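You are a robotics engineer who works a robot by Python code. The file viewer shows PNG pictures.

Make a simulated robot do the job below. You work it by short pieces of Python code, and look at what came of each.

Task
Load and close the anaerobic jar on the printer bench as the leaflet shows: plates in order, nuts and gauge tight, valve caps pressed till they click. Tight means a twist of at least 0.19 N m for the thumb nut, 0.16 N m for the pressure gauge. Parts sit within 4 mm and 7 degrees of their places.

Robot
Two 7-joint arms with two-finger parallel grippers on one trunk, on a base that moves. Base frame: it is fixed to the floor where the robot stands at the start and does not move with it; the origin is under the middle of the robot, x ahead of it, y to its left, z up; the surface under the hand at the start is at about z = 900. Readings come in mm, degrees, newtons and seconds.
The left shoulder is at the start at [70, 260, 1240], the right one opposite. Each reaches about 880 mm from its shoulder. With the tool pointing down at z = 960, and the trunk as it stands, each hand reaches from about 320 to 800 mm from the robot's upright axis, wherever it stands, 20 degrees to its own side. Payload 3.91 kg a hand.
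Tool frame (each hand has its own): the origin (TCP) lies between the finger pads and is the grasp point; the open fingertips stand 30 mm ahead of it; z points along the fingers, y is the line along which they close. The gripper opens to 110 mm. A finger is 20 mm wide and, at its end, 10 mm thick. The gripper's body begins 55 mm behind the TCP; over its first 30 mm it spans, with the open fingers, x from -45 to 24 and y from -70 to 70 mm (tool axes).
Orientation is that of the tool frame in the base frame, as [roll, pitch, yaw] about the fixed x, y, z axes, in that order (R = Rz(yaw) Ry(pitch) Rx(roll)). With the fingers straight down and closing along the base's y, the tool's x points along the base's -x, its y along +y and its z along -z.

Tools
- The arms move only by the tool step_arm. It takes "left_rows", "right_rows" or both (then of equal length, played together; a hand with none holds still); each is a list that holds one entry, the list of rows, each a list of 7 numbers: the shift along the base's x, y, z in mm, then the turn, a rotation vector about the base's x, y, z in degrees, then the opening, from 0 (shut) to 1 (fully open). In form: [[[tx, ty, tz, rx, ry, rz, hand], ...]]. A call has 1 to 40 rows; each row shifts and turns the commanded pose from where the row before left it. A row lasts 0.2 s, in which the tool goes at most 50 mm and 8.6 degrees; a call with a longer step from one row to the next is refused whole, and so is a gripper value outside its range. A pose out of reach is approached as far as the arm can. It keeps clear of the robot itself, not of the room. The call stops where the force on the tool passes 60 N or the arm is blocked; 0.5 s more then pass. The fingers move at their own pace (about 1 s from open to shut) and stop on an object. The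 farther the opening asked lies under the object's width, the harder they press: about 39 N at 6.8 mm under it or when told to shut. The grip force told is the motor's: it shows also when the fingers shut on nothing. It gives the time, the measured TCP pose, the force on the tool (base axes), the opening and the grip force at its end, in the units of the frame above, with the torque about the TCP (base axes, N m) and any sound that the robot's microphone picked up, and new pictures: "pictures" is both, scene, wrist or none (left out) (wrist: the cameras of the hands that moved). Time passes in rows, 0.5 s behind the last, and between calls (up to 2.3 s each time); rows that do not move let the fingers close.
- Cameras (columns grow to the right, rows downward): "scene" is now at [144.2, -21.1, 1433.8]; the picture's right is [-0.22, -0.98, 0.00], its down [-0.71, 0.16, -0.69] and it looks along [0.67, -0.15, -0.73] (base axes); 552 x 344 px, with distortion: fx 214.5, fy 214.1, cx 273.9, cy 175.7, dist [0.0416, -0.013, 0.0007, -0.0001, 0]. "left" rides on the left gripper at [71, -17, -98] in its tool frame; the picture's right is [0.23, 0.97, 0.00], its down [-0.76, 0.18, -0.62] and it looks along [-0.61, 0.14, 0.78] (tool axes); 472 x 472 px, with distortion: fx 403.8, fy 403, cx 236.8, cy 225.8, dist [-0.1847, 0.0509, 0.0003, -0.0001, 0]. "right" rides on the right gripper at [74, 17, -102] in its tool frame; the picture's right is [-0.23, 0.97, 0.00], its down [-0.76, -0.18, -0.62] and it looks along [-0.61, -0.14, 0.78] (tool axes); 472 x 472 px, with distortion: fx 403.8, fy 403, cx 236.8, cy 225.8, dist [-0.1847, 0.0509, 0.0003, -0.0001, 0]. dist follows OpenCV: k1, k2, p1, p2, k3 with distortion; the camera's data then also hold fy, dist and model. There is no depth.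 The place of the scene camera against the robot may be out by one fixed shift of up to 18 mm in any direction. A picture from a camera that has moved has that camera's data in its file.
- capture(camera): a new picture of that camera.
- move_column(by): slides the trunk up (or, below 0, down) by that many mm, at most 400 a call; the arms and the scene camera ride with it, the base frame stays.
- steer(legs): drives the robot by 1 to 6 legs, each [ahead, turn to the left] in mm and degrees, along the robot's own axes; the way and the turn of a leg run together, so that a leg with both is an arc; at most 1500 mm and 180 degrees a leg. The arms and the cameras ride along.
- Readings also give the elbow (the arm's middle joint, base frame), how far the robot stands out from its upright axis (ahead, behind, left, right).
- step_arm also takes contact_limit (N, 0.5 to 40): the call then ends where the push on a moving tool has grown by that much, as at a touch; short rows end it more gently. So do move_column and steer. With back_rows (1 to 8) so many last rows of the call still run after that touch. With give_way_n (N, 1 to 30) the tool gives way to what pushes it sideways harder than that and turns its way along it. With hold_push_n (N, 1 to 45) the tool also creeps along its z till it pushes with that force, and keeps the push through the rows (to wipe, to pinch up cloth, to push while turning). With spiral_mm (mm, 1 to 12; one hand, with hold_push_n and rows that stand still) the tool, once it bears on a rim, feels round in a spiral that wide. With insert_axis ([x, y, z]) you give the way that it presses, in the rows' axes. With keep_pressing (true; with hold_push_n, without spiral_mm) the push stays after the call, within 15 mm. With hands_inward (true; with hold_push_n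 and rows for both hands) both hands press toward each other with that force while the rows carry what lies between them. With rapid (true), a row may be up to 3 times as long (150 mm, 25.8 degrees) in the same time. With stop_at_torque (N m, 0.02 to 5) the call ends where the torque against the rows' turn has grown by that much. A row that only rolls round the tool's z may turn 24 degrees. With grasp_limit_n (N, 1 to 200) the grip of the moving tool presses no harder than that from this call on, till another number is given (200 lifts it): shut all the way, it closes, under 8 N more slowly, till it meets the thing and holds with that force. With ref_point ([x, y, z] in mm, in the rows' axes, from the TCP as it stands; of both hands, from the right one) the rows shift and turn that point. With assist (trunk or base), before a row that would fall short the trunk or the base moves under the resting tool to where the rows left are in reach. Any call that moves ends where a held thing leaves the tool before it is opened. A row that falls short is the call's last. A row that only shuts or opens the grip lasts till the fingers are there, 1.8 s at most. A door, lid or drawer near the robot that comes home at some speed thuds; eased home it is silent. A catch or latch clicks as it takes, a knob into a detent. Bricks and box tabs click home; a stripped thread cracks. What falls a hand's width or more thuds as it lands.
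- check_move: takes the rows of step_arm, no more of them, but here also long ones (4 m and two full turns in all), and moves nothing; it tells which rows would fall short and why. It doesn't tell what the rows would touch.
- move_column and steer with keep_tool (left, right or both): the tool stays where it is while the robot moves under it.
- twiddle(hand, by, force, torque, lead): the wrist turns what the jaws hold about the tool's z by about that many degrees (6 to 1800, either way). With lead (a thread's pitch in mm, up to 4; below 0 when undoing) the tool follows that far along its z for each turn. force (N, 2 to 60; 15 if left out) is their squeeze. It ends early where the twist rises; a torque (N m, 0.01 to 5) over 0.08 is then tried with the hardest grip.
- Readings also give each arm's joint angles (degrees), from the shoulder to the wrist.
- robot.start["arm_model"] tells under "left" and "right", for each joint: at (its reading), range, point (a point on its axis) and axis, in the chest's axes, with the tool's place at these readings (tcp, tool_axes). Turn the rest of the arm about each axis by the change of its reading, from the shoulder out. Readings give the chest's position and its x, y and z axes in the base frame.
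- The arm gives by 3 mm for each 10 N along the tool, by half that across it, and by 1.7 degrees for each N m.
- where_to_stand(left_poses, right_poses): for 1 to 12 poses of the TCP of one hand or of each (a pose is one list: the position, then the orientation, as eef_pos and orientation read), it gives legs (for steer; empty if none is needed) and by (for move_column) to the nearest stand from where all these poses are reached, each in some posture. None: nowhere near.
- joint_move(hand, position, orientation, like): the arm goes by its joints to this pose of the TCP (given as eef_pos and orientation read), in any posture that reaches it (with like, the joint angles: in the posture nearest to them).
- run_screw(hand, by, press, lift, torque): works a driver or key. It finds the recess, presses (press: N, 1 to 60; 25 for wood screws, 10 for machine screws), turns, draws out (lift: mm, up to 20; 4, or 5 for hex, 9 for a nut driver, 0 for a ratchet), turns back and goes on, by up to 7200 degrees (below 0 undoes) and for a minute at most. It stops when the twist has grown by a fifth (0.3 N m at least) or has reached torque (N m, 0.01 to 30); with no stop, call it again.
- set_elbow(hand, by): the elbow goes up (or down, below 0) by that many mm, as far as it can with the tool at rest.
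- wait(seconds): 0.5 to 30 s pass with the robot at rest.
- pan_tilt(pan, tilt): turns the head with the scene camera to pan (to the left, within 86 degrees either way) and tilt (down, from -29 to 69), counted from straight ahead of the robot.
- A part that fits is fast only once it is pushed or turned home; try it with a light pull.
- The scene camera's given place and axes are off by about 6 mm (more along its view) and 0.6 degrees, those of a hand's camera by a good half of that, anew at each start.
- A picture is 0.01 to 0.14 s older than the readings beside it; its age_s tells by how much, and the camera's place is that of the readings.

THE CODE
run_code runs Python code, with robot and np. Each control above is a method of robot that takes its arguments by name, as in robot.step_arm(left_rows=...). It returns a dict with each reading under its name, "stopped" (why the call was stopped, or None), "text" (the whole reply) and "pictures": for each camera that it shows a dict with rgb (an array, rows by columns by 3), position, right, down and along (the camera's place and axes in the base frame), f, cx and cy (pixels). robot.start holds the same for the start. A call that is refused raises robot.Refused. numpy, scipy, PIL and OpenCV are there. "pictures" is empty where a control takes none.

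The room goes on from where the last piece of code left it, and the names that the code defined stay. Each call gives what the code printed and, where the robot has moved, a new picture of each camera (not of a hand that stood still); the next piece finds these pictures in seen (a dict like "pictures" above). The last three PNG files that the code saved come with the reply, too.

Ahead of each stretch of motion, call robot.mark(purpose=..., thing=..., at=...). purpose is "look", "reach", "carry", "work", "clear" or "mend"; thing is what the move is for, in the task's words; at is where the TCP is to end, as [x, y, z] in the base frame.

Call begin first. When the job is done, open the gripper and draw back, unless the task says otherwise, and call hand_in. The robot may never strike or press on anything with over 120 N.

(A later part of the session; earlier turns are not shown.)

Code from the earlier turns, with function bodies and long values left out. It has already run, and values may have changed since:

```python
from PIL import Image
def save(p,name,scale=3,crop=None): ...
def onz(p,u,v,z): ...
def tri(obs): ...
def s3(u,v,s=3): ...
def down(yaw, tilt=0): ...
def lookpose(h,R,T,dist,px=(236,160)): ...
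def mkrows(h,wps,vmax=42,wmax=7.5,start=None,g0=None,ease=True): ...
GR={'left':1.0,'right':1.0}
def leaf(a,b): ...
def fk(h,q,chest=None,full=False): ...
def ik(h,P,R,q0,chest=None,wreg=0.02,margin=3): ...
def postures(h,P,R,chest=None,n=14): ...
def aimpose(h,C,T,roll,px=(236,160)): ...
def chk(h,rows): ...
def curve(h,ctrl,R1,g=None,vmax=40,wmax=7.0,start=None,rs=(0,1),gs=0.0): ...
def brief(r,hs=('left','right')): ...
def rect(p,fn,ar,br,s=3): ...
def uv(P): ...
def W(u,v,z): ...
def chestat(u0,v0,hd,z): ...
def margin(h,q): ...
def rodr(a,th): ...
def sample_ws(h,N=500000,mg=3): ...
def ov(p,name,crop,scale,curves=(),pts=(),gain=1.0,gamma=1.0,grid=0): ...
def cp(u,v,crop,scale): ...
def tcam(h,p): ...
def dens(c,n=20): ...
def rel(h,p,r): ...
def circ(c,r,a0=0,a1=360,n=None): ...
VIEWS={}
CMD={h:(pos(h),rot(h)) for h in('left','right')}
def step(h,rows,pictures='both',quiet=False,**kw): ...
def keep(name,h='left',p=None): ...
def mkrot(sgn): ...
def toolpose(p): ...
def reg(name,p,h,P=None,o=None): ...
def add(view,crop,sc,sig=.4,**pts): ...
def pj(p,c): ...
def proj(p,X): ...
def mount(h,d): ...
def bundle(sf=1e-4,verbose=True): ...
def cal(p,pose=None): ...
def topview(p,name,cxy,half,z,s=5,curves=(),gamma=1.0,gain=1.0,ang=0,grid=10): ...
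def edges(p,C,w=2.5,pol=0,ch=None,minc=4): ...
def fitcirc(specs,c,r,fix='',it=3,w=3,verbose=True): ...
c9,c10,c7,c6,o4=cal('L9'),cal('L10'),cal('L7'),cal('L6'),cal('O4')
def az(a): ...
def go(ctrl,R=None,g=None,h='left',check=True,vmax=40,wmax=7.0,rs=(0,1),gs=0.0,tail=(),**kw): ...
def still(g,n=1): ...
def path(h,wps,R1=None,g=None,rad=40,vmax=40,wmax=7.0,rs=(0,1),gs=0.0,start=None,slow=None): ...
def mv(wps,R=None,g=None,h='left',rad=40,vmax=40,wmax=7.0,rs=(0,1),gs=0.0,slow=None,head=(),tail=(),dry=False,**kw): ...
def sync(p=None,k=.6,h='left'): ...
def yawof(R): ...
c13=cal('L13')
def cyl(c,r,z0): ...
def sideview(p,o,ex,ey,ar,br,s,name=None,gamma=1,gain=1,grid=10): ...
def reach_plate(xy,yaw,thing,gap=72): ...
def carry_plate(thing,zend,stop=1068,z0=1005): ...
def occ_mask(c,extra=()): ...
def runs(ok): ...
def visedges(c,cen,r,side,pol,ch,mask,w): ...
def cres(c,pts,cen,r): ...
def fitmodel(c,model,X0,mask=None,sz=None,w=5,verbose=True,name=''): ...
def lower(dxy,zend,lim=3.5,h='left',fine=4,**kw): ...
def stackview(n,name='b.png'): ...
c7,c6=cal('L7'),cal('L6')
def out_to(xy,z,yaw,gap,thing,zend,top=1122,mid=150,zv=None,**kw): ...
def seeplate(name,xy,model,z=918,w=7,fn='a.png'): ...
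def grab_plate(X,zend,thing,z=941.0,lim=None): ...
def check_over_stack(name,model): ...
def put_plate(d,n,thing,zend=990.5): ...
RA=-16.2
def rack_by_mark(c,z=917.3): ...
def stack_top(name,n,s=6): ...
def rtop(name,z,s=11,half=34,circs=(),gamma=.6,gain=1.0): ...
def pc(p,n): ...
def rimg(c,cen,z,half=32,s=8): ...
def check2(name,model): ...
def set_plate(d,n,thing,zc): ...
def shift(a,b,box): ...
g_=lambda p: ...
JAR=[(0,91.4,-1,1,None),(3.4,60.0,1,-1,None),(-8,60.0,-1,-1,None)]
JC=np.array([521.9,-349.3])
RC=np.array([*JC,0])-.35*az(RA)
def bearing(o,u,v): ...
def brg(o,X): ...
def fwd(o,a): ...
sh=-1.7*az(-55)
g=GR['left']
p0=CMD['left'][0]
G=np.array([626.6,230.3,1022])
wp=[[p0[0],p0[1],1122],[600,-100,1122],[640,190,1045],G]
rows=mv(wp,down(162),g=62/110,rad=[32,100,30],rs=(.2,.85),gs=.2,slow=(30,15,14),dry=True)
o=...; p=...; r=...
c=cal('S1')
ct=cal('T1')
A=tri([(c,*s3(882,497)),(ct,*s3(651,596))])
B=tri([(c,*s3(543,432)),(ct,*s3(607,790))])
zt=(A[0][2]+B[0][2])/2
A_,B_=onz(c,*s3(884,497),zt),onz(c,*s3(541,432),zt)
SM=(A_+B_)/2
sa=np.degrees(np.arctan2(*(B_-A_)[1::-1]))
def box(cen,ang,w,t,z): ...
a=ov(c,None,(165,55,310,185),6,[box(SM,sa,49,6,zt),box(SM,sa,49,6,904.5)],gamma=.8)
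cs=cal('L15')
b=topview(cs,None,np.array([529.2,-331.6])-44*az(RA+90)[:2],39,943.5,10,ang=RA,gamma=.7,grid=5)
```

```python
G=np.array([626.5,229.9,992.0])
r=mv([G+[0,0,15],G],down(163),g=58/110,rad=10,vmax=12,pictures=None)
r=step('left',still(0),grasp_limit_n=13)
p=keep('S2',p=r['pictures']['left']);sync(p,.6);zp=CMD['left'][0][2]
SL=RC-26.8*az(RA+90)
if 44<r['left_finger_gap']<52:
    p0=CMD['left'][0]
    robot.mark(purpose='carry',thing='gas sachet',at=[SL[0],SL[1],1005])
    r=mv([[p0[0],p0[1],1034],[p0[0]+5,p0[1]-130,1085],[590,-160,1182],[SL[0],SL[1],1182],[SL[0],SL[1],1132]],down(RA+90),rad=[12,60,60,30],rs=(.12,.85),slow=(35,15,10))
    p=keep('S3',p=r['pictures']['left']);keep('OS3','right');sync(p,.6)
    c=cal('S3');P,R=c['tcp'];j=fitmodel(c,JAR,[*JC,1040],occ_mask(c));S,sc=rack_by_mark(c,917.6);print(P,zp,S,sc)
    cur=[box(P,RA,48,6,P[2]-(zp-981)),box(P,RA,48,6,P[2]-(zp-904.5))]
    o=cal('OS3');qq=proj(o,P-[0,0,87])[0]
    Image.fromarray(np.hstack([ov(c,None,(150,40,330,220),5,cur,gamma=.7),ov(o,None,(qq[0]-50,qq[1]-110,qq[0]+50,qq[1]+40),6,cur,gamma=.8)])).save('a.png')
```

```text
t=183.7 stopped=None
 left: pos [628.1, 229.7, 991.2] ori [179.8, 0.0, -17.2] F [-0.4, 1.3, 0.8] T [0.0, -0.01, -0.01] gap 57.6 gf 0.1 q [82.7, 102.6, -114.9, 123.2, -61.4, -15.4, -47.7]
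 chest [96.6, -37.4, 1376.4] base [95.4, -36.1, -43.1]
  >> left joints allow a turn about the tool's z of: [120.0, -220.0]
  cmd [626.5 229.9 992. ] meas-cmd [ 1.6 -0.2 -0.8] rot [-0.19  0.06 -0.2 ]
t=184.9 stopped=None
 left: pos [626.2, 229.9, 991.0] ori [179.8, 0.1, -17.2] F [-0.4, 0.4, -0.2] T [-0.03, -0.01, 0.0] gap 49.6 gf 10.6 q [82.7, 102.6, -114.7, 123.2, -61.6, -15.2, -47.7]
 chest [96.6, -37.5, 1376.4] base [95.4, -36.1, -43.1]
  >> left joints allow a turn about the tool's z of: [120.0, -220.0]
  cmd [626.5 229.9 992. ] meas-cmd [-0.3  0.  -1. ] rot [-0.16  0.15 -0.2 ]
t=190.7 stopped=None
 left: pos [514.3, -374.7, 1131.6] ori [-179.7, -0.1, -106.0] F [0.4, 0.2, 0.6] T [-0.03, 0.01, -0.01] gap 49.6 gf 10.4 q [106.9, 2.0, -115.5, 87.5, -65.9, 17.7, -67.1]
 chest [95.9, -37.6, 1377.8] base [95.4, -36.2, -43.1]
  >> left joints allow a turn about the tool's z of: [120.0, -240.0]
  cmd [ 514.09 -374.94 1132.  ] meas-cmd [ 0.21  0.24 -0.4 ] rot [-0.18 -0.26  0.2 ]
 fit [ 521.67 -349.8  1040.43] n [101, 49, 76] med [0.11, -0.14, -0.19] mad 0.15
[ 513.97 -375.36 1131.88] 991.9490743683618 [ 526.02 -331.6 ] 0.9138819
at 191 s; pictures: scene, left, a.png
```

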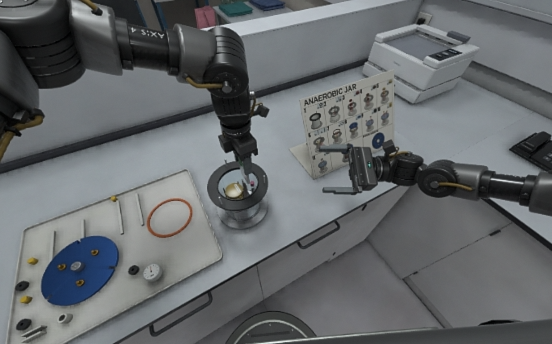

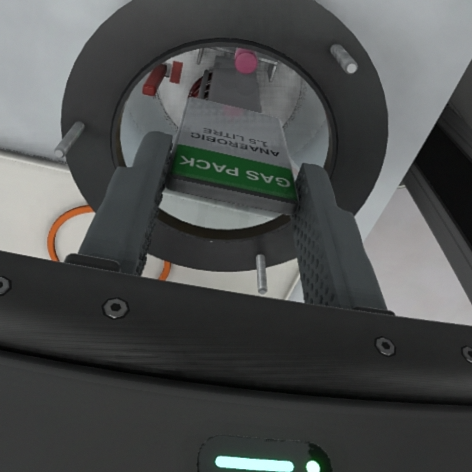

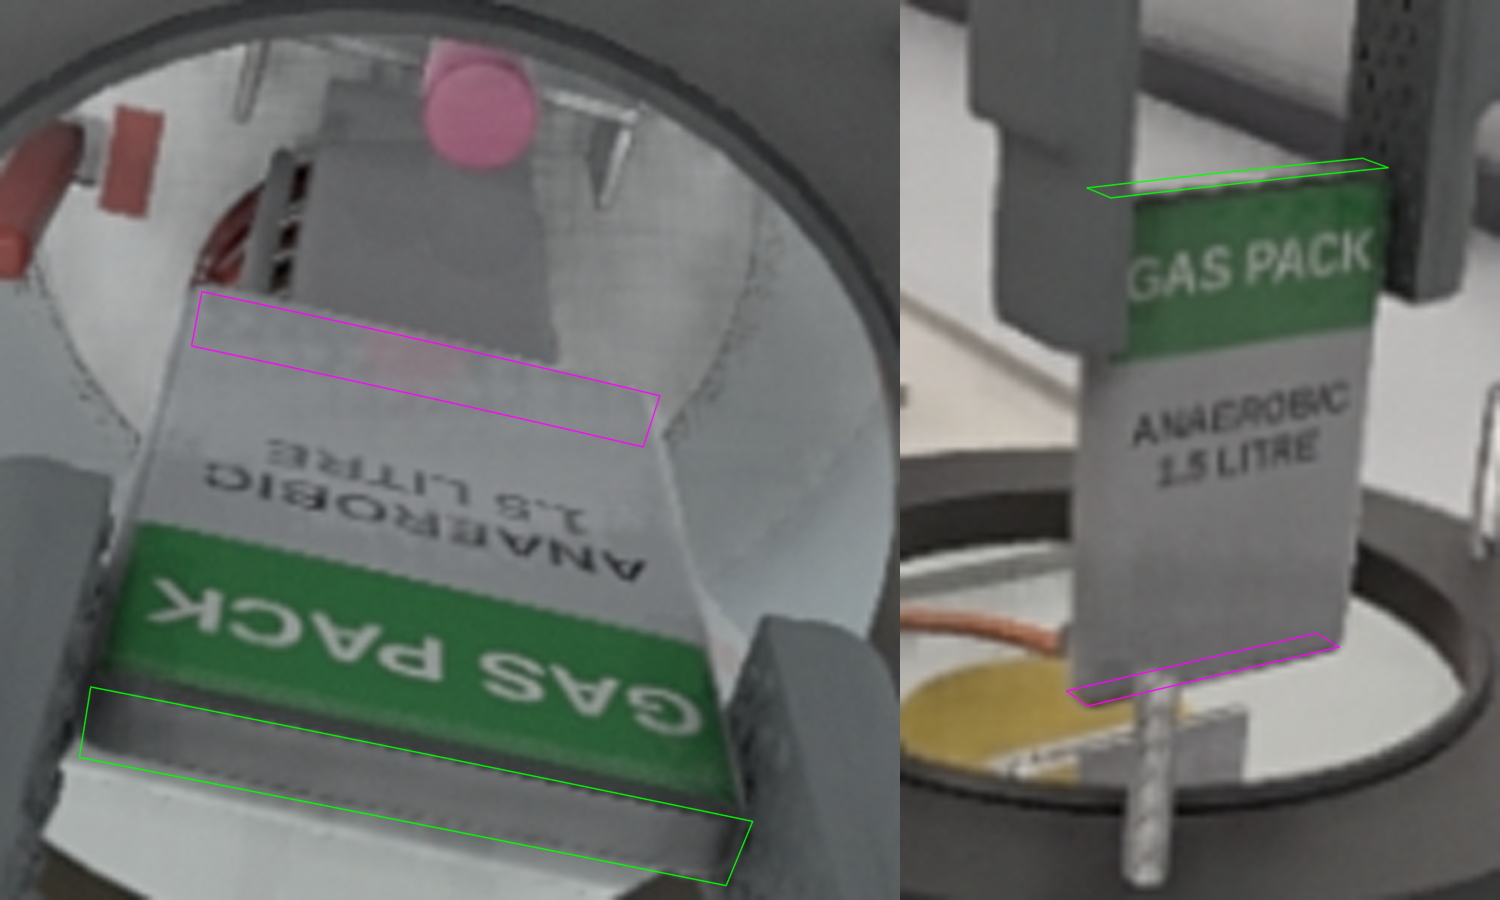

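```python
r=lower((-.7,.7),1001.5,lim=2.5,fine=3)
p=keep('S4',p=r['pictures']['left']);keep('OS4','right');sync(p,1)
o=cal('OS4');ov(o,'a.png',(190,130,320,260),7,gamma=.7)
```

```text
t=196.7 stopped=stopped in row 13 (left hand): the force on the tool changed by as much as was asked; the commanded pose now lies on the row's line, as far along as the tool got
 left: pos [513.2, -376.0, 1005.8] ori [-179.8, 0.0, -106.0] F [-0.3, 0.4, 0.3] T [0.03, 0.06, 0.04] gap 49.6 gf 10.3 q [93.5, -0.6, -121.5, 80.0, -59.4, 8.4, -70.6]
 chest [96.0, -37.7, 1377.7] base [95.4, -36.2, -43.1]
  >> left joints allow a turn about the tool's z of: [110.0, -250.0]
  >> stopped in row 13 (left hand): the force on the tool changed by as much as was asked; the commanded pose now lies on the row's line, as far along as the tool got
  cmd [ 513.32 -374.49 1001.5 ] meas-cmd [-0.12 -1.51  4.3 ] rot [ 0.02 -0.05  0.05]
at 197 s; pictures: scene, left, a.png
```

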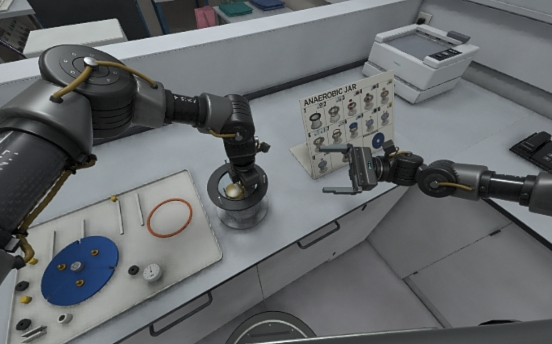

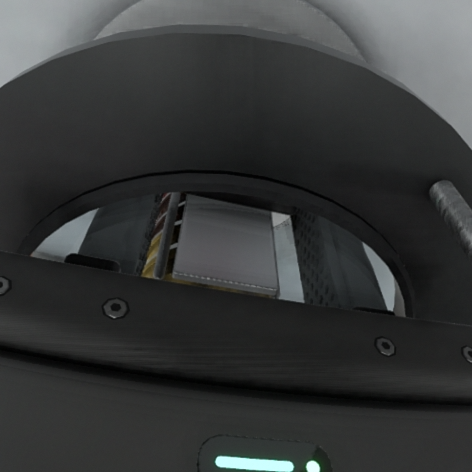

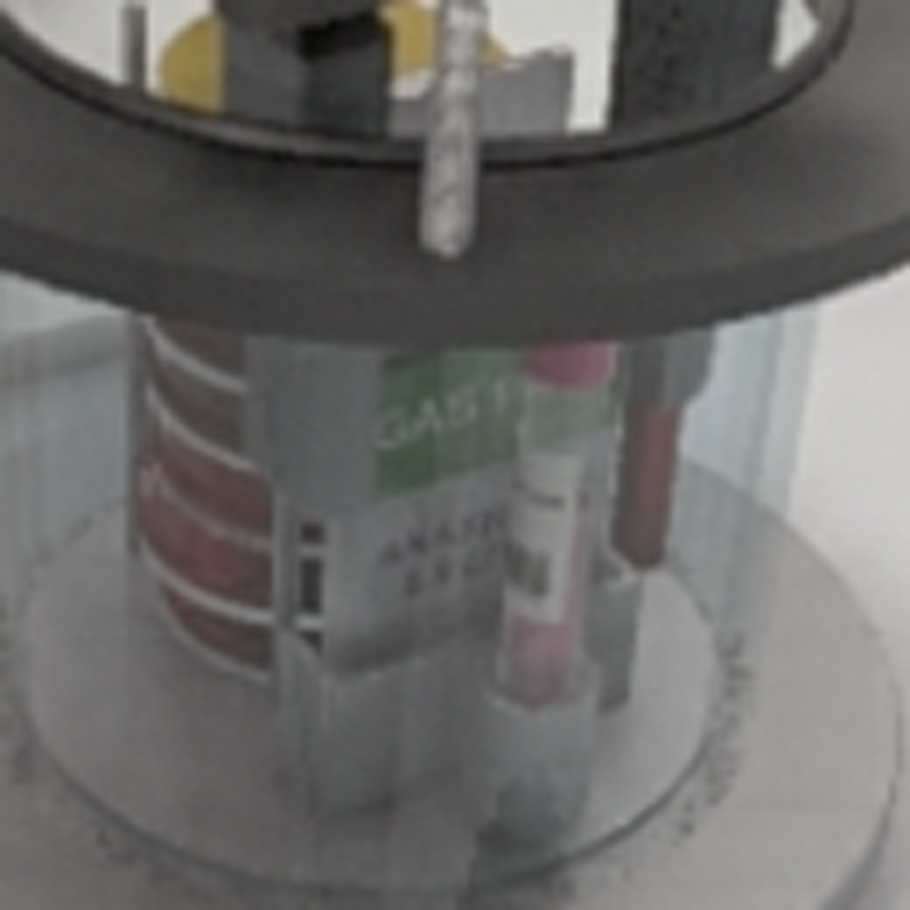

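```python
robot.mark(purpose='clear',thing='gas sachet',at=[513,-376,1115])
r=step('left',still(55.5/110),quiet=True,pictures=None)
p0=CMD['left'][0];r=mv([[p0[0],p0[1],1115]],None,vmax=35,slow=(25,0,12))
p=keep('S5',p=r['pictures']['left']);keep('OS5','right');sync(p,.5)
c=cal('S5');S,sc=rack_by_mark(c,917.6);j=fitmodel(c,JAR,[*JC,1040],occ_mask(c));Cn=np.array([*S,0])-18.2*az(RA+90);print('rack-jar',(Cn-j)[:2],sc)
Sl=Cn-26.5*az(RA+90);Cp=Cn-45.3*az(RA+90)
a=ov(c,None,(130,10,330,230),4,[box(Sl,RA,48,6,994.5),circ([Cp[0],Cp[1],1010.8],6.3),circ([*S,1016],27)],gamma=.7)
b=ov(cal('OS5'),None,(170,80,330,256),5,gamma=.7)
Image.fromarray(np.hstack([a,b])).save('a.png')
ORG=[1,0,-1]
views=[(c10,(150,260)),(c9,(-100,100)),(c7,(-100,0)),(c6,(-120,100)),(c13,(-30,160))]
ro=fitcirc([(c7,[(-170,-60),(30,120)],-1,ORG),(c6,[(-170,130)],-1,ORG),(c9,[(-20,170)],-1,ORG),(c10,[(60,220)],-1,ORG)],[674,-157,908],72.5,w=4)
ri=fitcirc([(c7,[(-170,-60),(30,120)],1,ORG),(c6,[(-170,130)],1,ORG),(c9,[(-20,170)],1,ORG),(c10,[(60,220)],1,ORG)],[*ro[:3]],65,w=4)
Image.fromarray(np.hstack([topview(cc,None,ro[:2],82,ro[2],4.5,[circ(ro[:3],ro[3]),circ(ri[:3],ri[3])]) for cc in(c10,c9)])).save('b.png')
```

```text
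t=199.1 stopped=None
 left: pos [515.0, -375.2, 1115.3] ori [-179.8, 0.0, -106.0] F [0.7, -1.2, -0.1] T [0.0, 0.01, -0.02] gap 55.1 gf 0.1 q [104.6, 2.0, -115.2, 86.7, -66.2, 15.7, -67.8]
 chest [96.1, -37.9, 1377.8] base [95.4, -36.2, -43.1]
  >> left joints allow a turn about the tool's z of: [120.0, -240.0]
  cmd [ 513.45 -375.29 1115.  ] meas-cmd [1.55 0.09 0.3 ] rot [-0.01  0.04 -0.07]
 fit [ 521.89 -350.   1040.43] n [84, 46, 72] med [0.16, -0.17, -0.19] mad 0.19
rack-jar [-0.41 -0.06] 0.9246815
circle [ 670.77 -155.    909.05   71.92] n 267 med 0.1
circle [ 670.66 -154.91  908.54   64.34] n 272 med 0.12
at 199 s; pictures: scene, left, a.png, b.png
```

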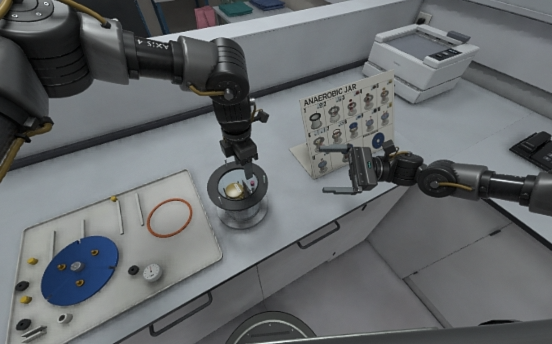

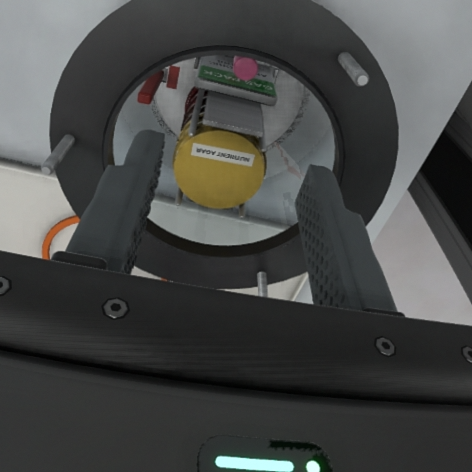

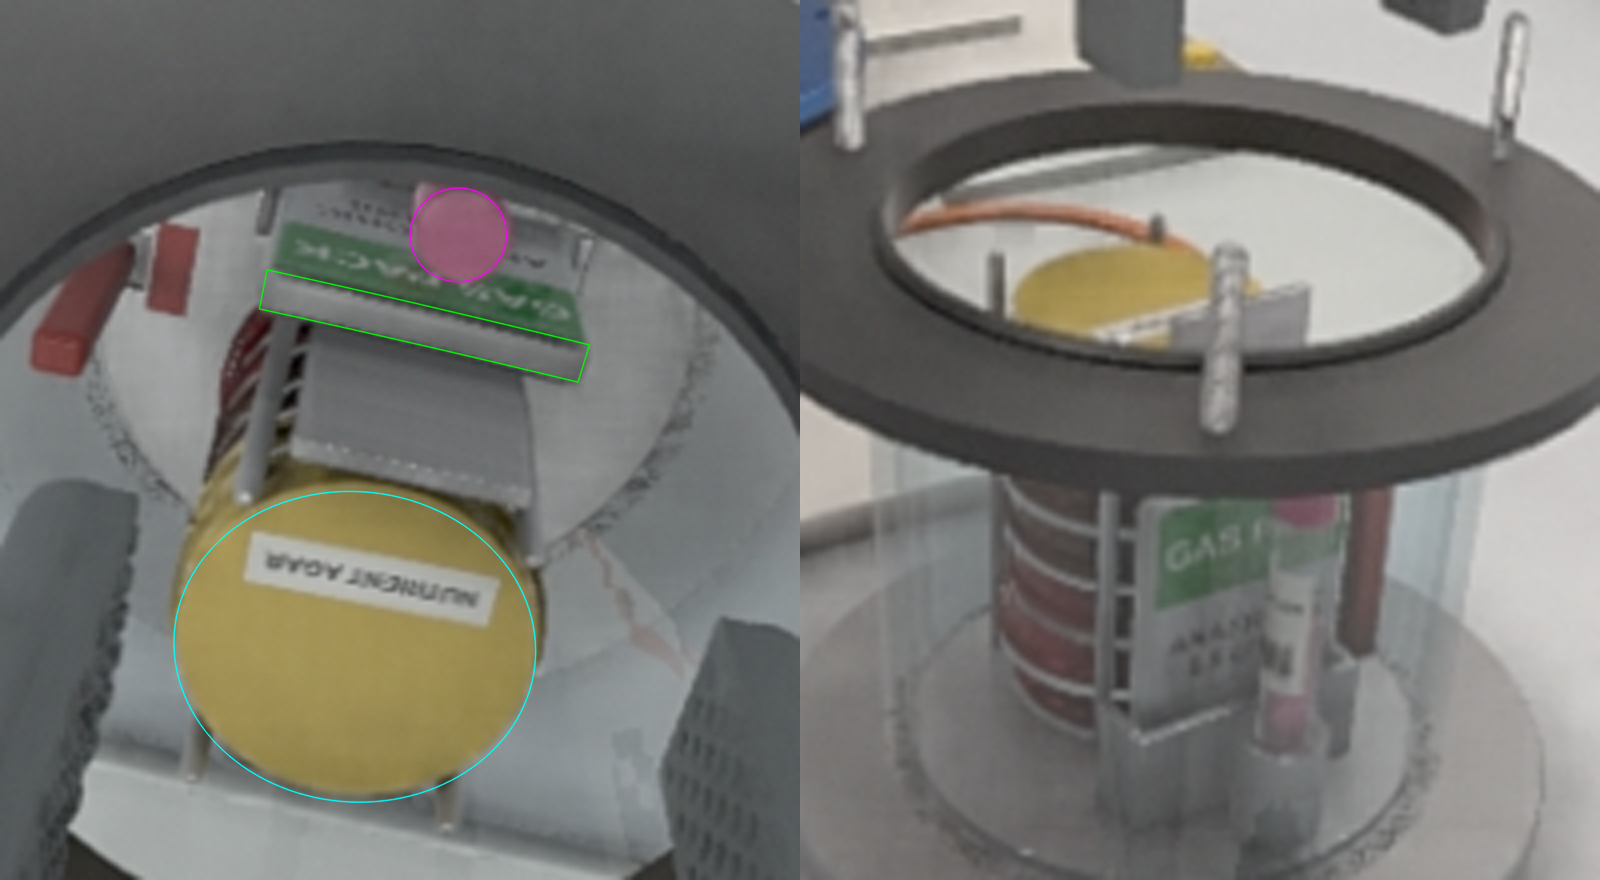

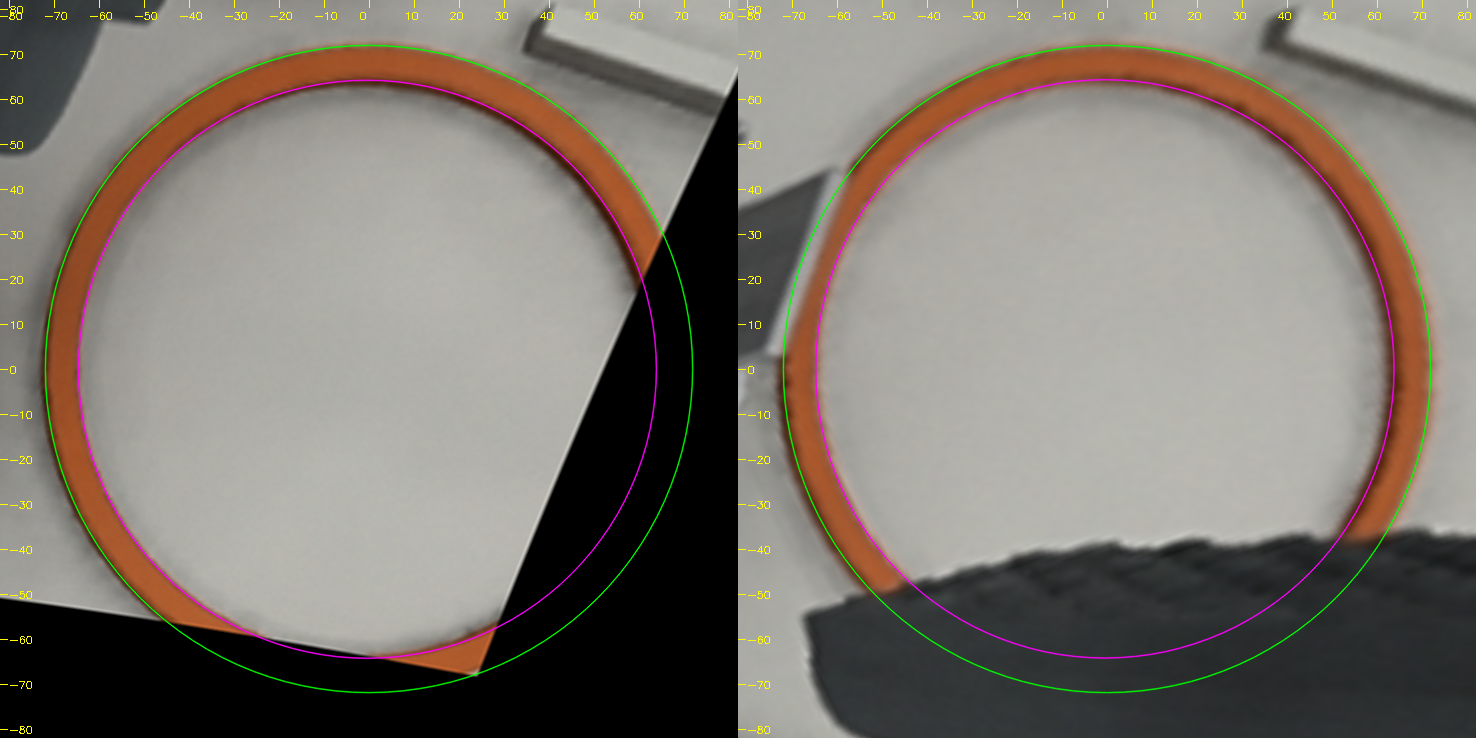

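```python
RG=np.array([670.7,-155.0,0]);G=RG+68*az(-16)
r=out_to(G[:2],955,74,22,'sealing ring',935,top=1118,mid=130) if False else None
p0=CMD['left'][0];robot.mark(purpose='reach',thing='sealing ring',at=[G[0],G[1],935])
d=(G-p0)[:2];d/=np.linalg.norm(d)
r=mv([[*(p0[:2]+d*185),1120],[G[0],G[1],1005],[G[0],G[1],955]],down(74),g=22/110,rad=[60,35],slow=(0,20,14))
p=keep('G1',p=r['pictures']['left']);c=cal('G1');sync(p,.6);print(c['tcp'][0])
RING=[(0,71.5,-1,-1,ORG),(-4,71.5,1,-1,ORG),(0,64.5,1,1,ORG),(-4,64.5,-1,1,ORG)]
X=fitmodel(c,RING,[*RG[:2],908.7],occ_mask(c),sz=1)
ov(c,'a.png',(100,0,472,330),3.5,[circ(X,71.5),circ(X,64.5),circ(X-[0,0,4],64.5)])
```

```text
t=202.2 stopped=None
 left: pos [736.9, -174.2, 954.7] ori [-179.9, 0.0, -106.3] F [-0.3, -1.2, 1.2] T [0.02, 0.01, 0.0] gap 25.9 gf 0.1 q [87.9, 34.0, -123.8, 80.0, -55.2, 3.8, -105.2]
 chest [96.3, -37.1, 1381.1] base [95.4, -36.1, -43.1]
  >> left joints allow a turn about the tool's z of: [70.0, -290.0]
  cmd [ 736.07 -173.74  955.  ] meas-cmd [ 0.83 -0.46 -0.3 ] rot [-0.03 -0.1  -0.3 ]
[ 735.71 -173.55  954.36]
 fit [ 670.56 -155.69  908.84] n [47, 50, 54, 39] med [-0.12, -0.18, 0.17, 0.58] mad 0.25
at 202 s; pictures: scene, left, a.png
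```

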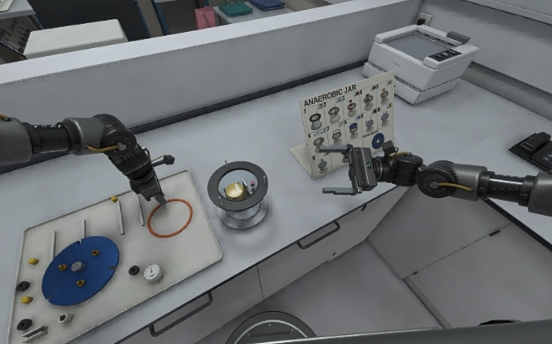

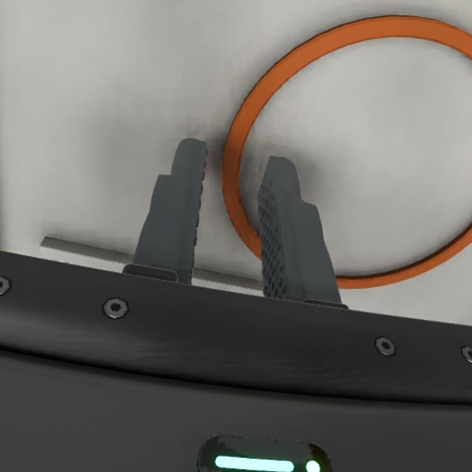

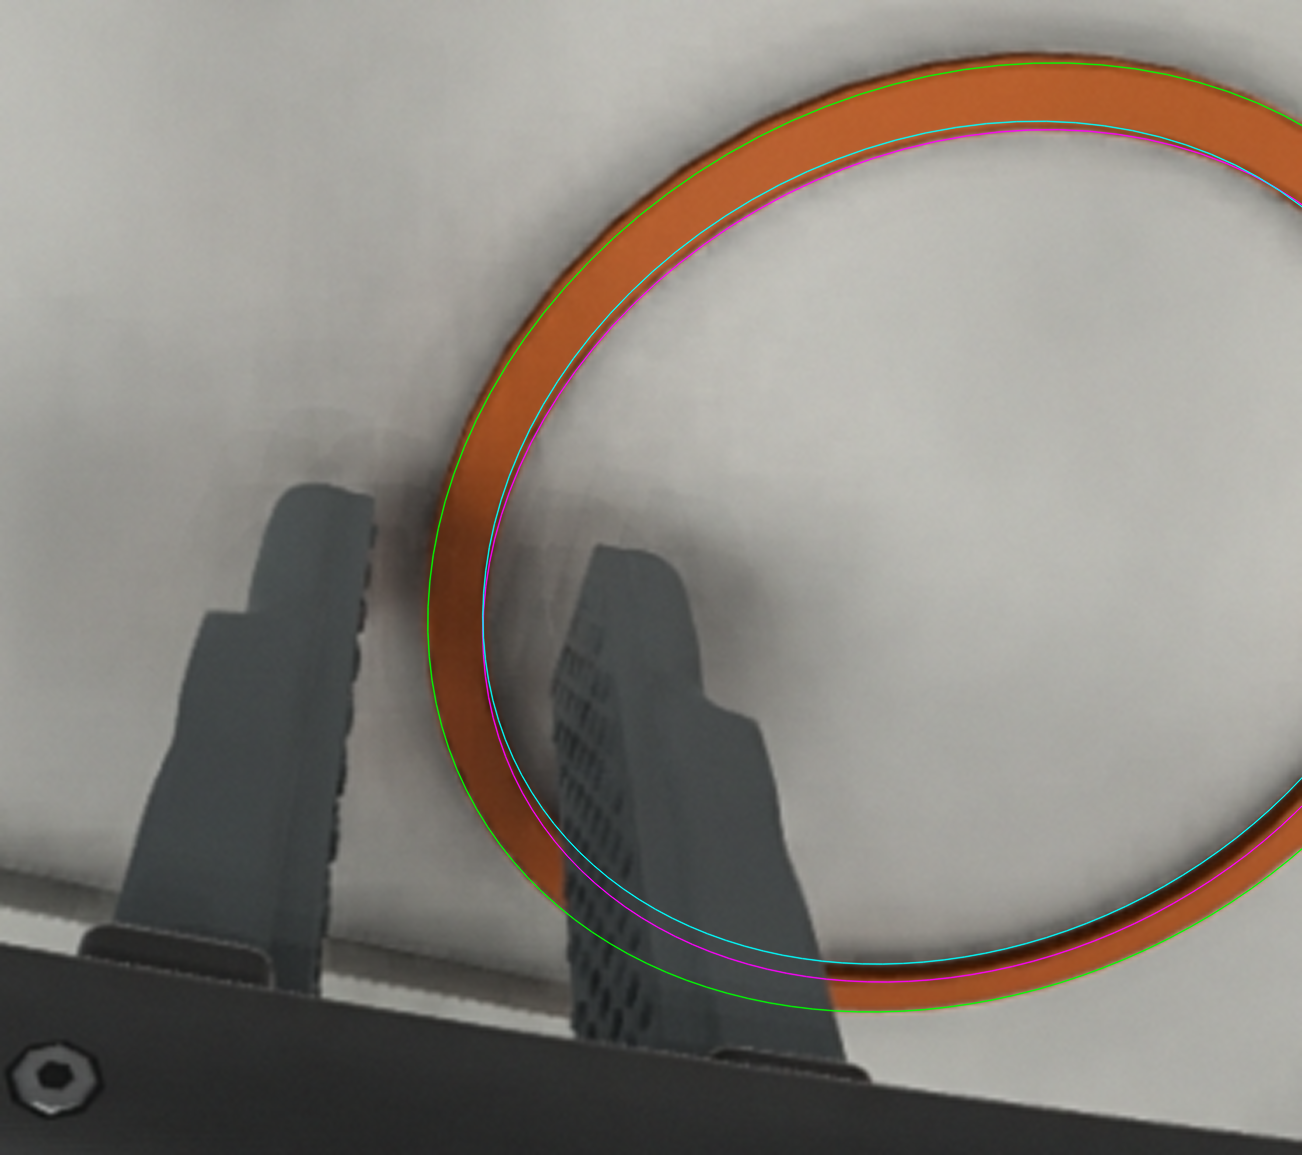

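```python
import inspect
keep('G2');c=cal('G2')
RC=np.array([670.6,-155.7,908.8])
RC2=fitmodel(c,RING,RC,occ_mask(c),sz=1.0,name='ring')
print(c['tcp'][0], c['gap'])
ov(c,'a.png',(0,0,472,472),2,curves=[circ(RC2,71.5),circ(RC2,64.5)],pts=[c['tcp'][0]+[0,0,-30]])
s=robot.capture(camera='scene')['pictures']['scene'];save(s,'b.png',2)
s=robot.capture(camera='right')['pictures']['right'];save(s,'c.png',2)
```

```text
ring fit [ 670.57 -155.69  908.81] n [47, 50, 54, 35] med [-0.1, -0.19, 0.16, 0.56] mad 0.24
[ 735.71 -173.55  954.36] 25.9
at 202 s; pictures: a.png, b.png, c.png
```

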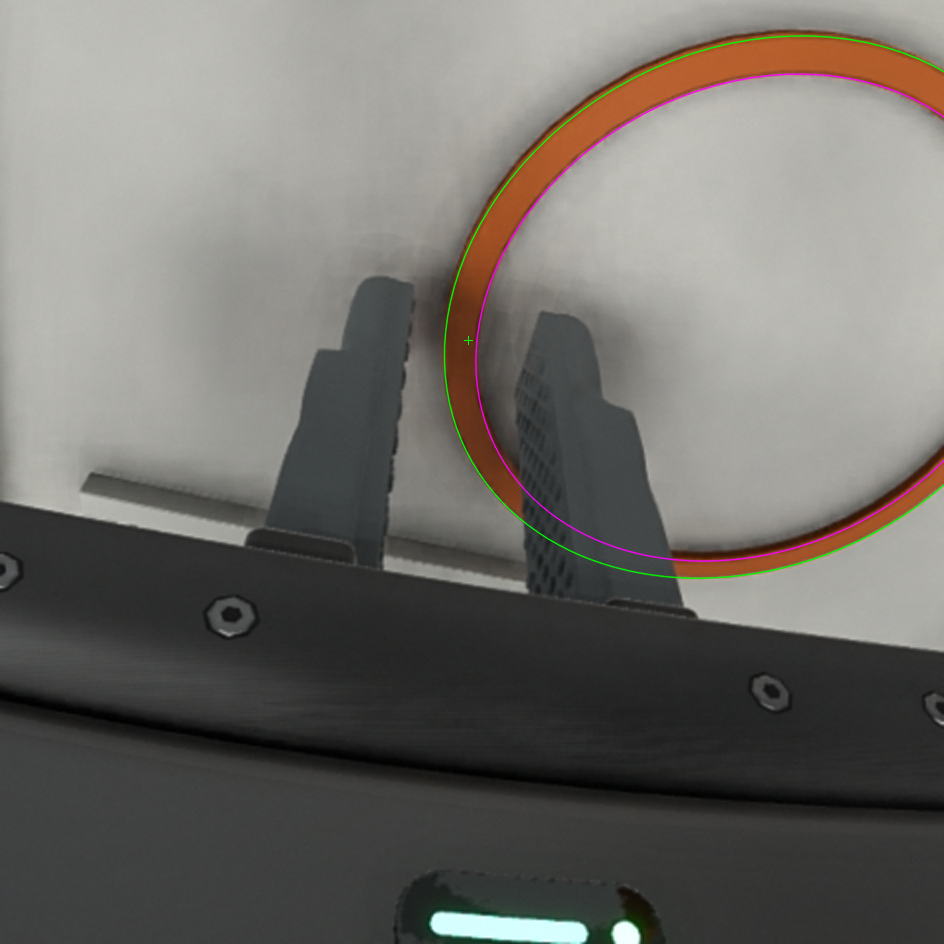

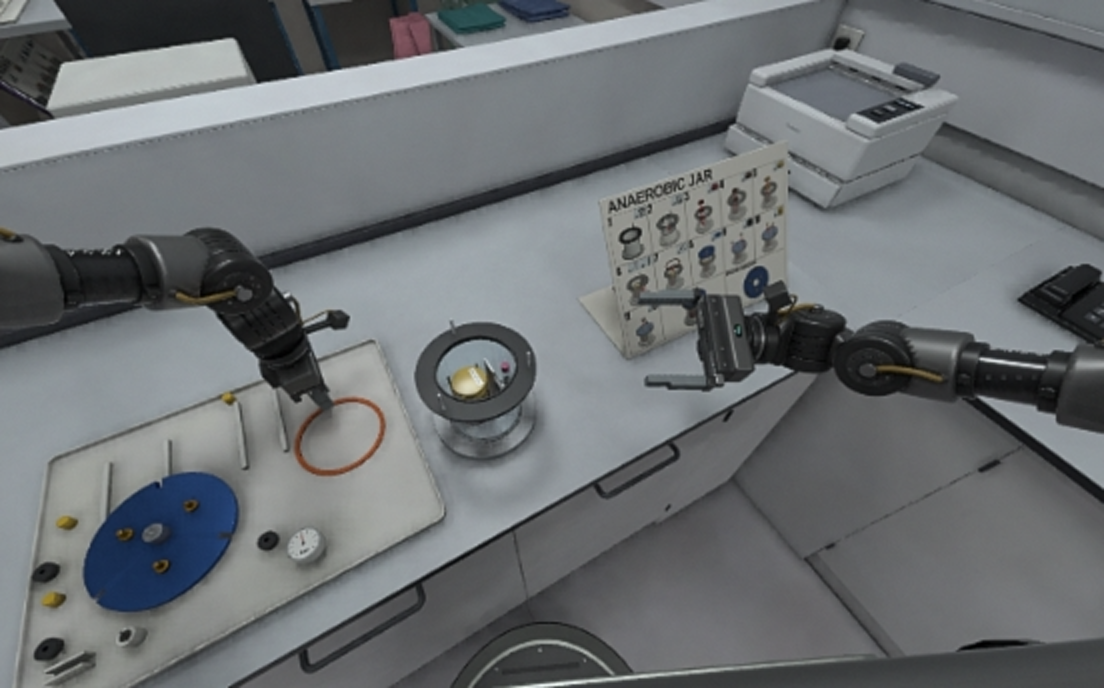

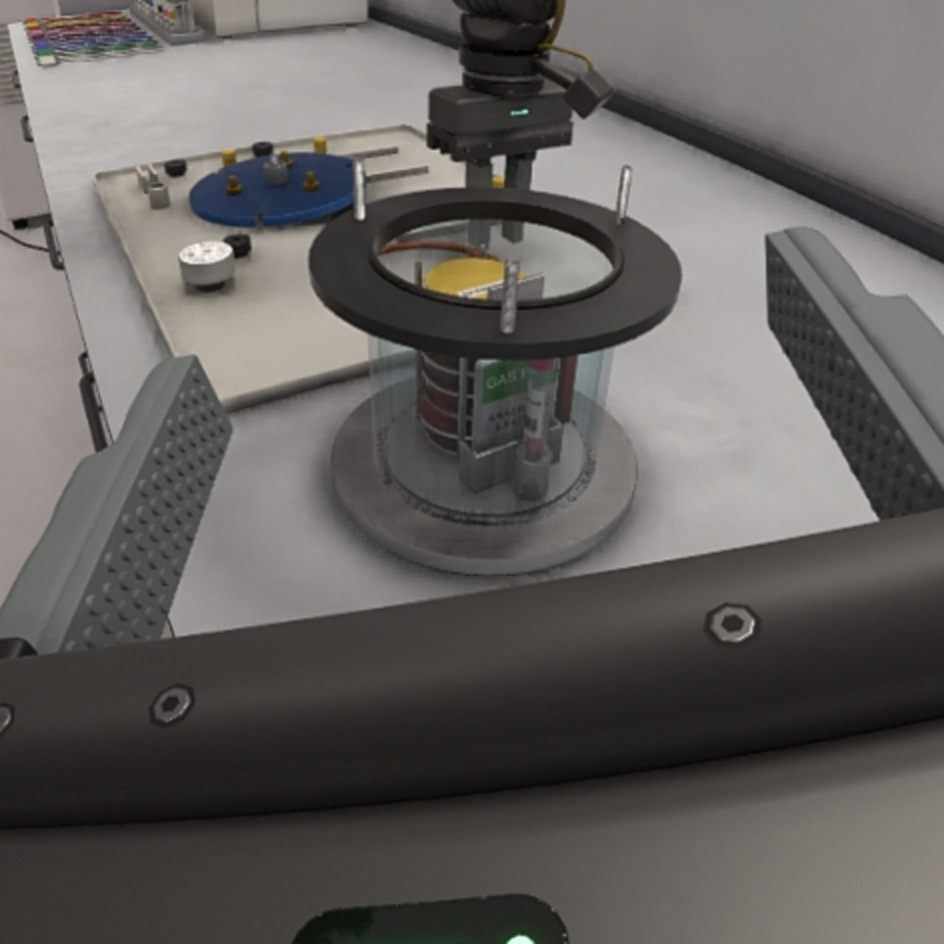

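```python
robot.mark(purpose='reach',thing='sealing ring',at=[735.9,-174.2,934.5])
r=lower([0.1,-0.5],933.6,lim=2.0,fine=3,pictures='wrist')
print(r['text'][:900])
```

```text
t=203.6 stopped=None
 left: pos [736.1, -171.7, 935.2] ori [179.9, -0.4, -106.2] F [-0.4, 0.3, -0.1] T [0.0, 0.0, -0.03] gap 22.3 gf 0.1 q [85.5, 33.3, -123.9, 77.5, -53.2, 3.9, -106.4]
 chest [96.3, -37.2, 1381.0] base [95.4, -36.2, -43.1]
  >> left joints allow a turn about the tool's z of: [70.0, -290.0]
  cmd [ 735.95 -174.13  933.6 ] meas-cmd [0.15 2.43 1.6 ] rot [-0.37  0.3  -0.07]
time: 203.6
left_eef_pos: [736.1, -171.7, 935.2]
left_orientation: [179.9, -0.4, -106.2]
left_wrist_force: [-0.4, 0.3, -0.1]
left_wrist_torque: [0.0, 0.0, -0.03]
left_finger_gap: 22.3
left_gripper_force: 0.1
left_joint angles: [85.5, 33.3, -123.9, 77.5, -53.2, 3.9, -106.4]
left_elbow: [690.6, 15.1, 1339.0]
right_eef_pos: [316.0, -518.1, 1124.6]
right_orientation: [87.5, -74.9, 134.9]
right_wrist_force: [0.5, 0.3, 0.6]
right_wrist_torque: [-0.03, 0.05, -0.01]
right_finger_gap: 109.8
right_gripper_force: 0.1
right_joint angles: [61.9, 58.2, -98.6, 98.9, 10.9, 45.9, -132.3]
right_elbow: [-96.7, -633.8, 1269.8]
left joints allow a turn about the tool's z of: [70.0, -290.0]
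trunk travel left (down, up): [-889.0, 51.0]
robot x, y, heading: [95.4, -36.2, -43.1]
stands out: [633.0, 284.0, 530.0, 639.0]
chest position: [96.3, -37.2, 1381.0]
chest axes: [[0.7286, -0.6849, -0.0002], [0.6849, 0.7286
at 204 s; pictures: scene, left
```

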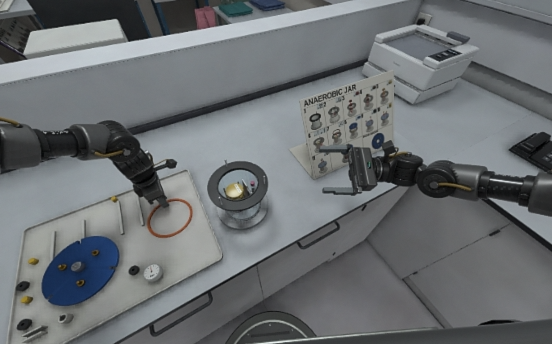

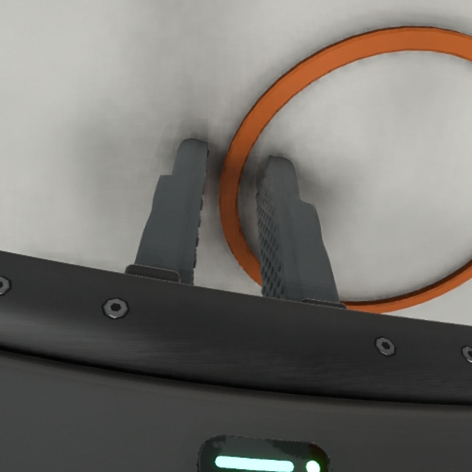

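```python
keep('G3');c=cal('G3')
RC3=fitmodel(c,RING,RC,occ_mask(c),name='ring free')
print(c['tcp'][0], c['gap'], RC3-c['tcp'][0])
ov(c,'a.png',(150,110,330,290),5,curves=[circ(RC3,71.5),circ(RC3,64.5)],pts=[c['tcp'][0]+[0,0,-30]])
```

```text
ring free fit [ 670.48 -154.31  908.24] n [34, 48, 50, 40] med [-0.35, -0.34, 0.39, 0.31] mad 0.41
[ 735.37 -172.28  934.85] 22.3 [-64.88  17.97 -26.61]
at 204 s; pictures: a.png
```

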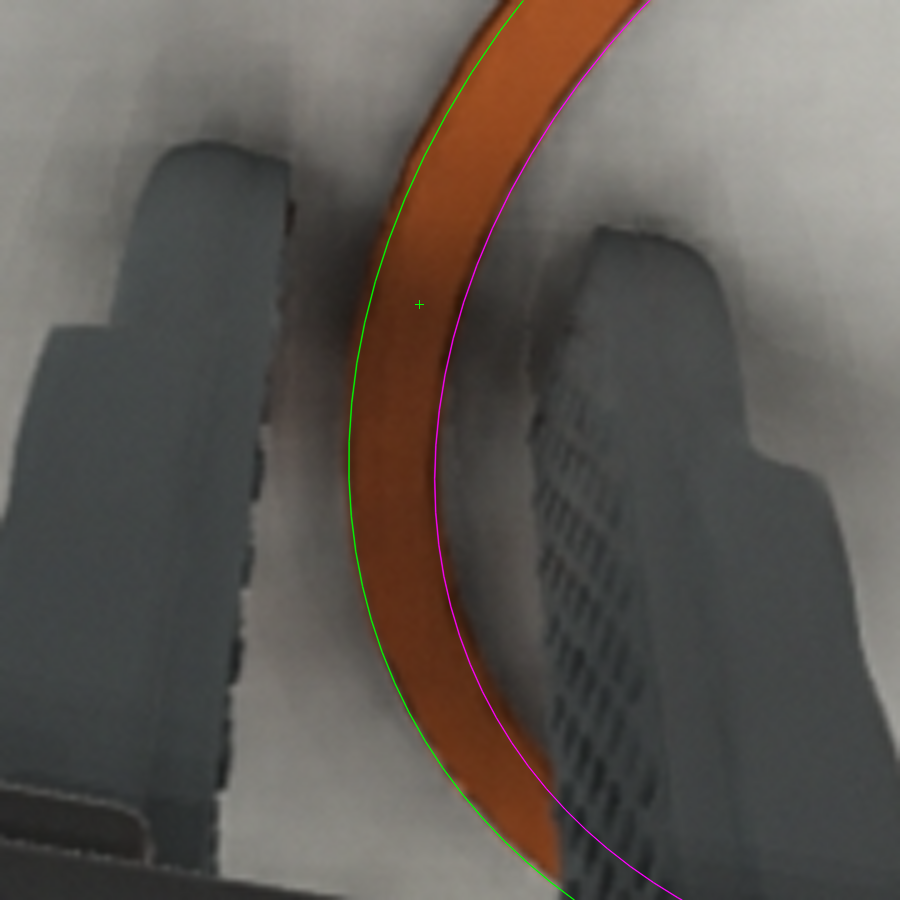

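```python
robot.mark(purpose='carry',thing='sealing ring',at=[float(x) for x in (*(np.array(JC[:2])+68*az(44)[:2]),1074)])
rows=[[0,0,0,0,0,0,0.0]]*3+[[0,0,4,0,0,0,0],[0,0,12,0,0,0,0],[0,0,22,0,0,0,0],[0,0,22,0,0,0,0]]
r=step('left',rows,grasp_limit_n=30)
keep('G4');c=cal('G4')
RC4=fitmodel(c,RING,c['tcp'][0]+[-64.9,18,-26.6],occ_mask(c),name='ring free')
print(c['tcp'][0], c['gap'], RC4-c['tcp'][0])
ov(c,'a.png',(0,0,472,472),2,curves=[circ(RC4,71.5),circ(RC4,64.5)],pts=[c['tcp'][0]+[0,0,-30]])
```

```text
t=206.3 stopped=None
 left: pos [737.7, -172.1, 995.1] ori [-179.7, -0.1, -106.1] F [0.7, -0.4, -0.2] T [0.03, -0.05, 0.01] gap 6.8 gf 33.4 q [92.4, 35.8, -122.3, 84.2, -59.3, 4.7, -103.8]
 chest [96.6, -37.2, 1381.0] base [95.4, -36.2, -43.1]
  >> left joints allow a turn about the tool's z of: [70.0, -280.0]
  cmd [ 735.95 -174.13  993.6 ] meas-cmd [1.75 2.03 1.5 ] rot [-0.19 -0.17  0.03]
ring free fit [ 672.81 -153.46  969.01] n [13, 39, 37, 25] med [-0.26, -0.03, 0.03, 0.14] mad 0.15
[ 737.08 -172.67  994.86] 6.8 [-64.26  19.21 -25.85]
at 206 s; pictures: scene, left, a.png
```

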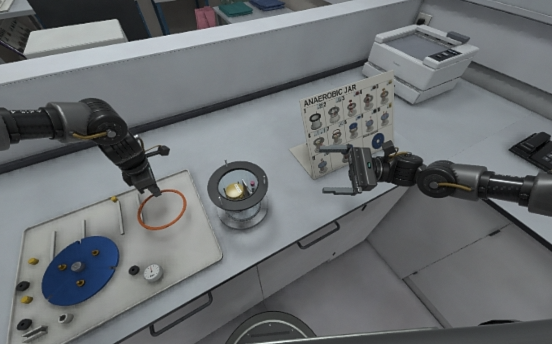

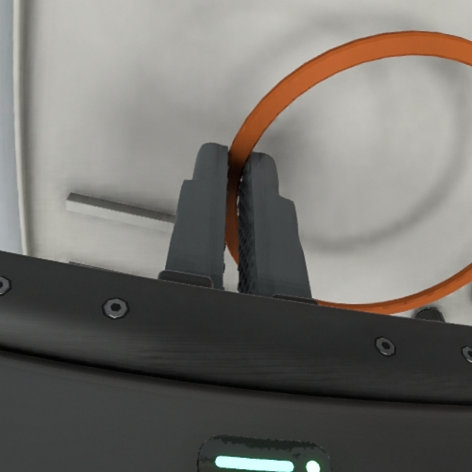

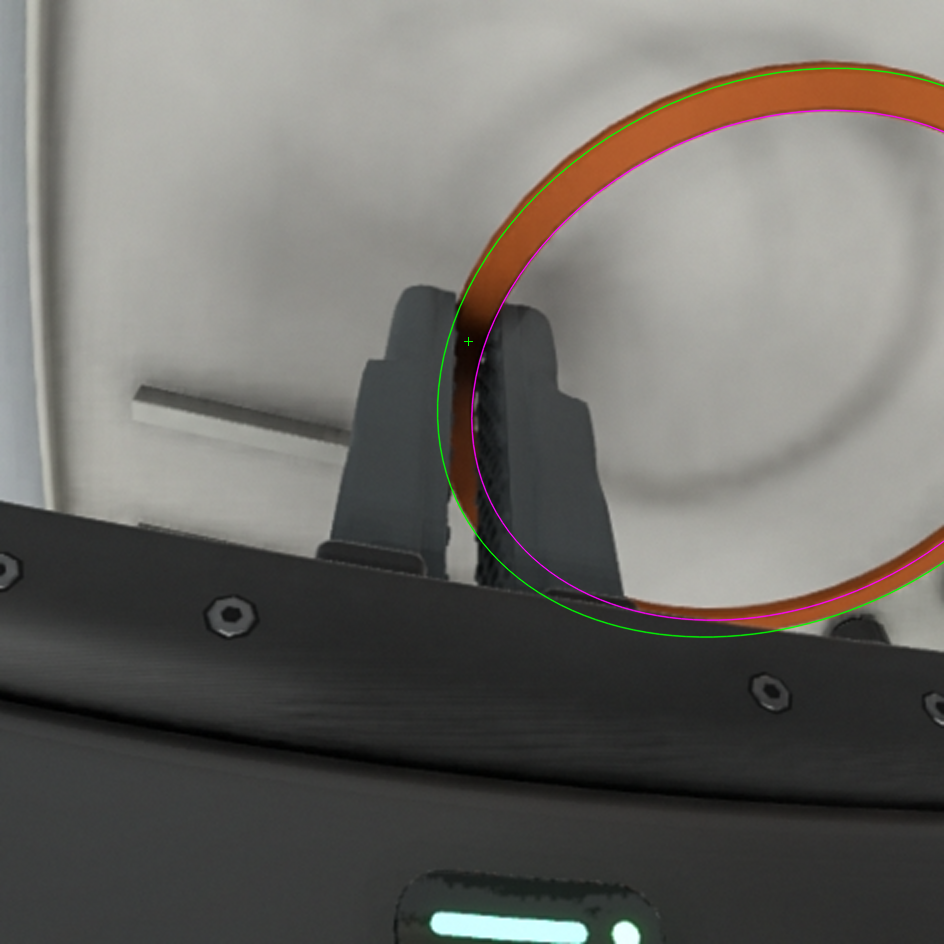

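```python
T=np.array(JC[:2])+67.1*az(43.4)[:2]
p0=CMD['left'][0]
wp=[[p0[0]-15,p0[1]-12,1122],[T[0],T[1],1122],[T[0],T[1],1088]]
r=mv(wp,down(134),g=0.0,rad=[55,22],vmax=32,rs=(.1,.8),slow=(0,30,10))
keep('G5');c=cal('G5')
RC5=fitmodel(c,RING,c['tcp'][0]+[*(-67.1*az(43.4)[:2]),-26],occ_mask(c),name='ring free')
print(c['tcp'][0], c['gap'], RC5-c['tcp'][0])
ov(c,'a.png',(0,0,472,472),2,curves=[circ(RC5,71.5),circ(RC5,64.5),circ([*JC[:2],1040],91.4),circ([*JC[:2],1043.5],60)],gamma=.7)
```

```text
t=209.6 stopped=None
 left: pos [570.4, -301.8, 1088.2] ori [180.0, -0.2, -46.3] F [-0.7, 0.2, -0.3] T [-0.01, 0.02, -0.01] gap 6.8 gf 32.7 q [99.9, 16.2, -112.4, 96.6, -69.3, 7.0, -13.2]
 chest [94.4, -38.4, 1381.5] base [95.4, -36.2, -43.1]
  >> left joints allow a turn about the tool's z of: [170.0, -190.0]
  cmd [ 570.65 -303.2  1088.  ] meas-cmd [-0.25  1.4   0.2 ] rot [-0.14 -0.14 -0.3 ]
ring free fit [ 521.3  -348.17 1063.04] n [13, 38, 38, 26] med [-0.01, 0.33, -0.33, -0.02] mad 0.23
[ 570.17 -302.15 1088.71] 6.8 [-48.87 -46.02 -25.67]
at 210 s; pictures: scene, left, a.png
```

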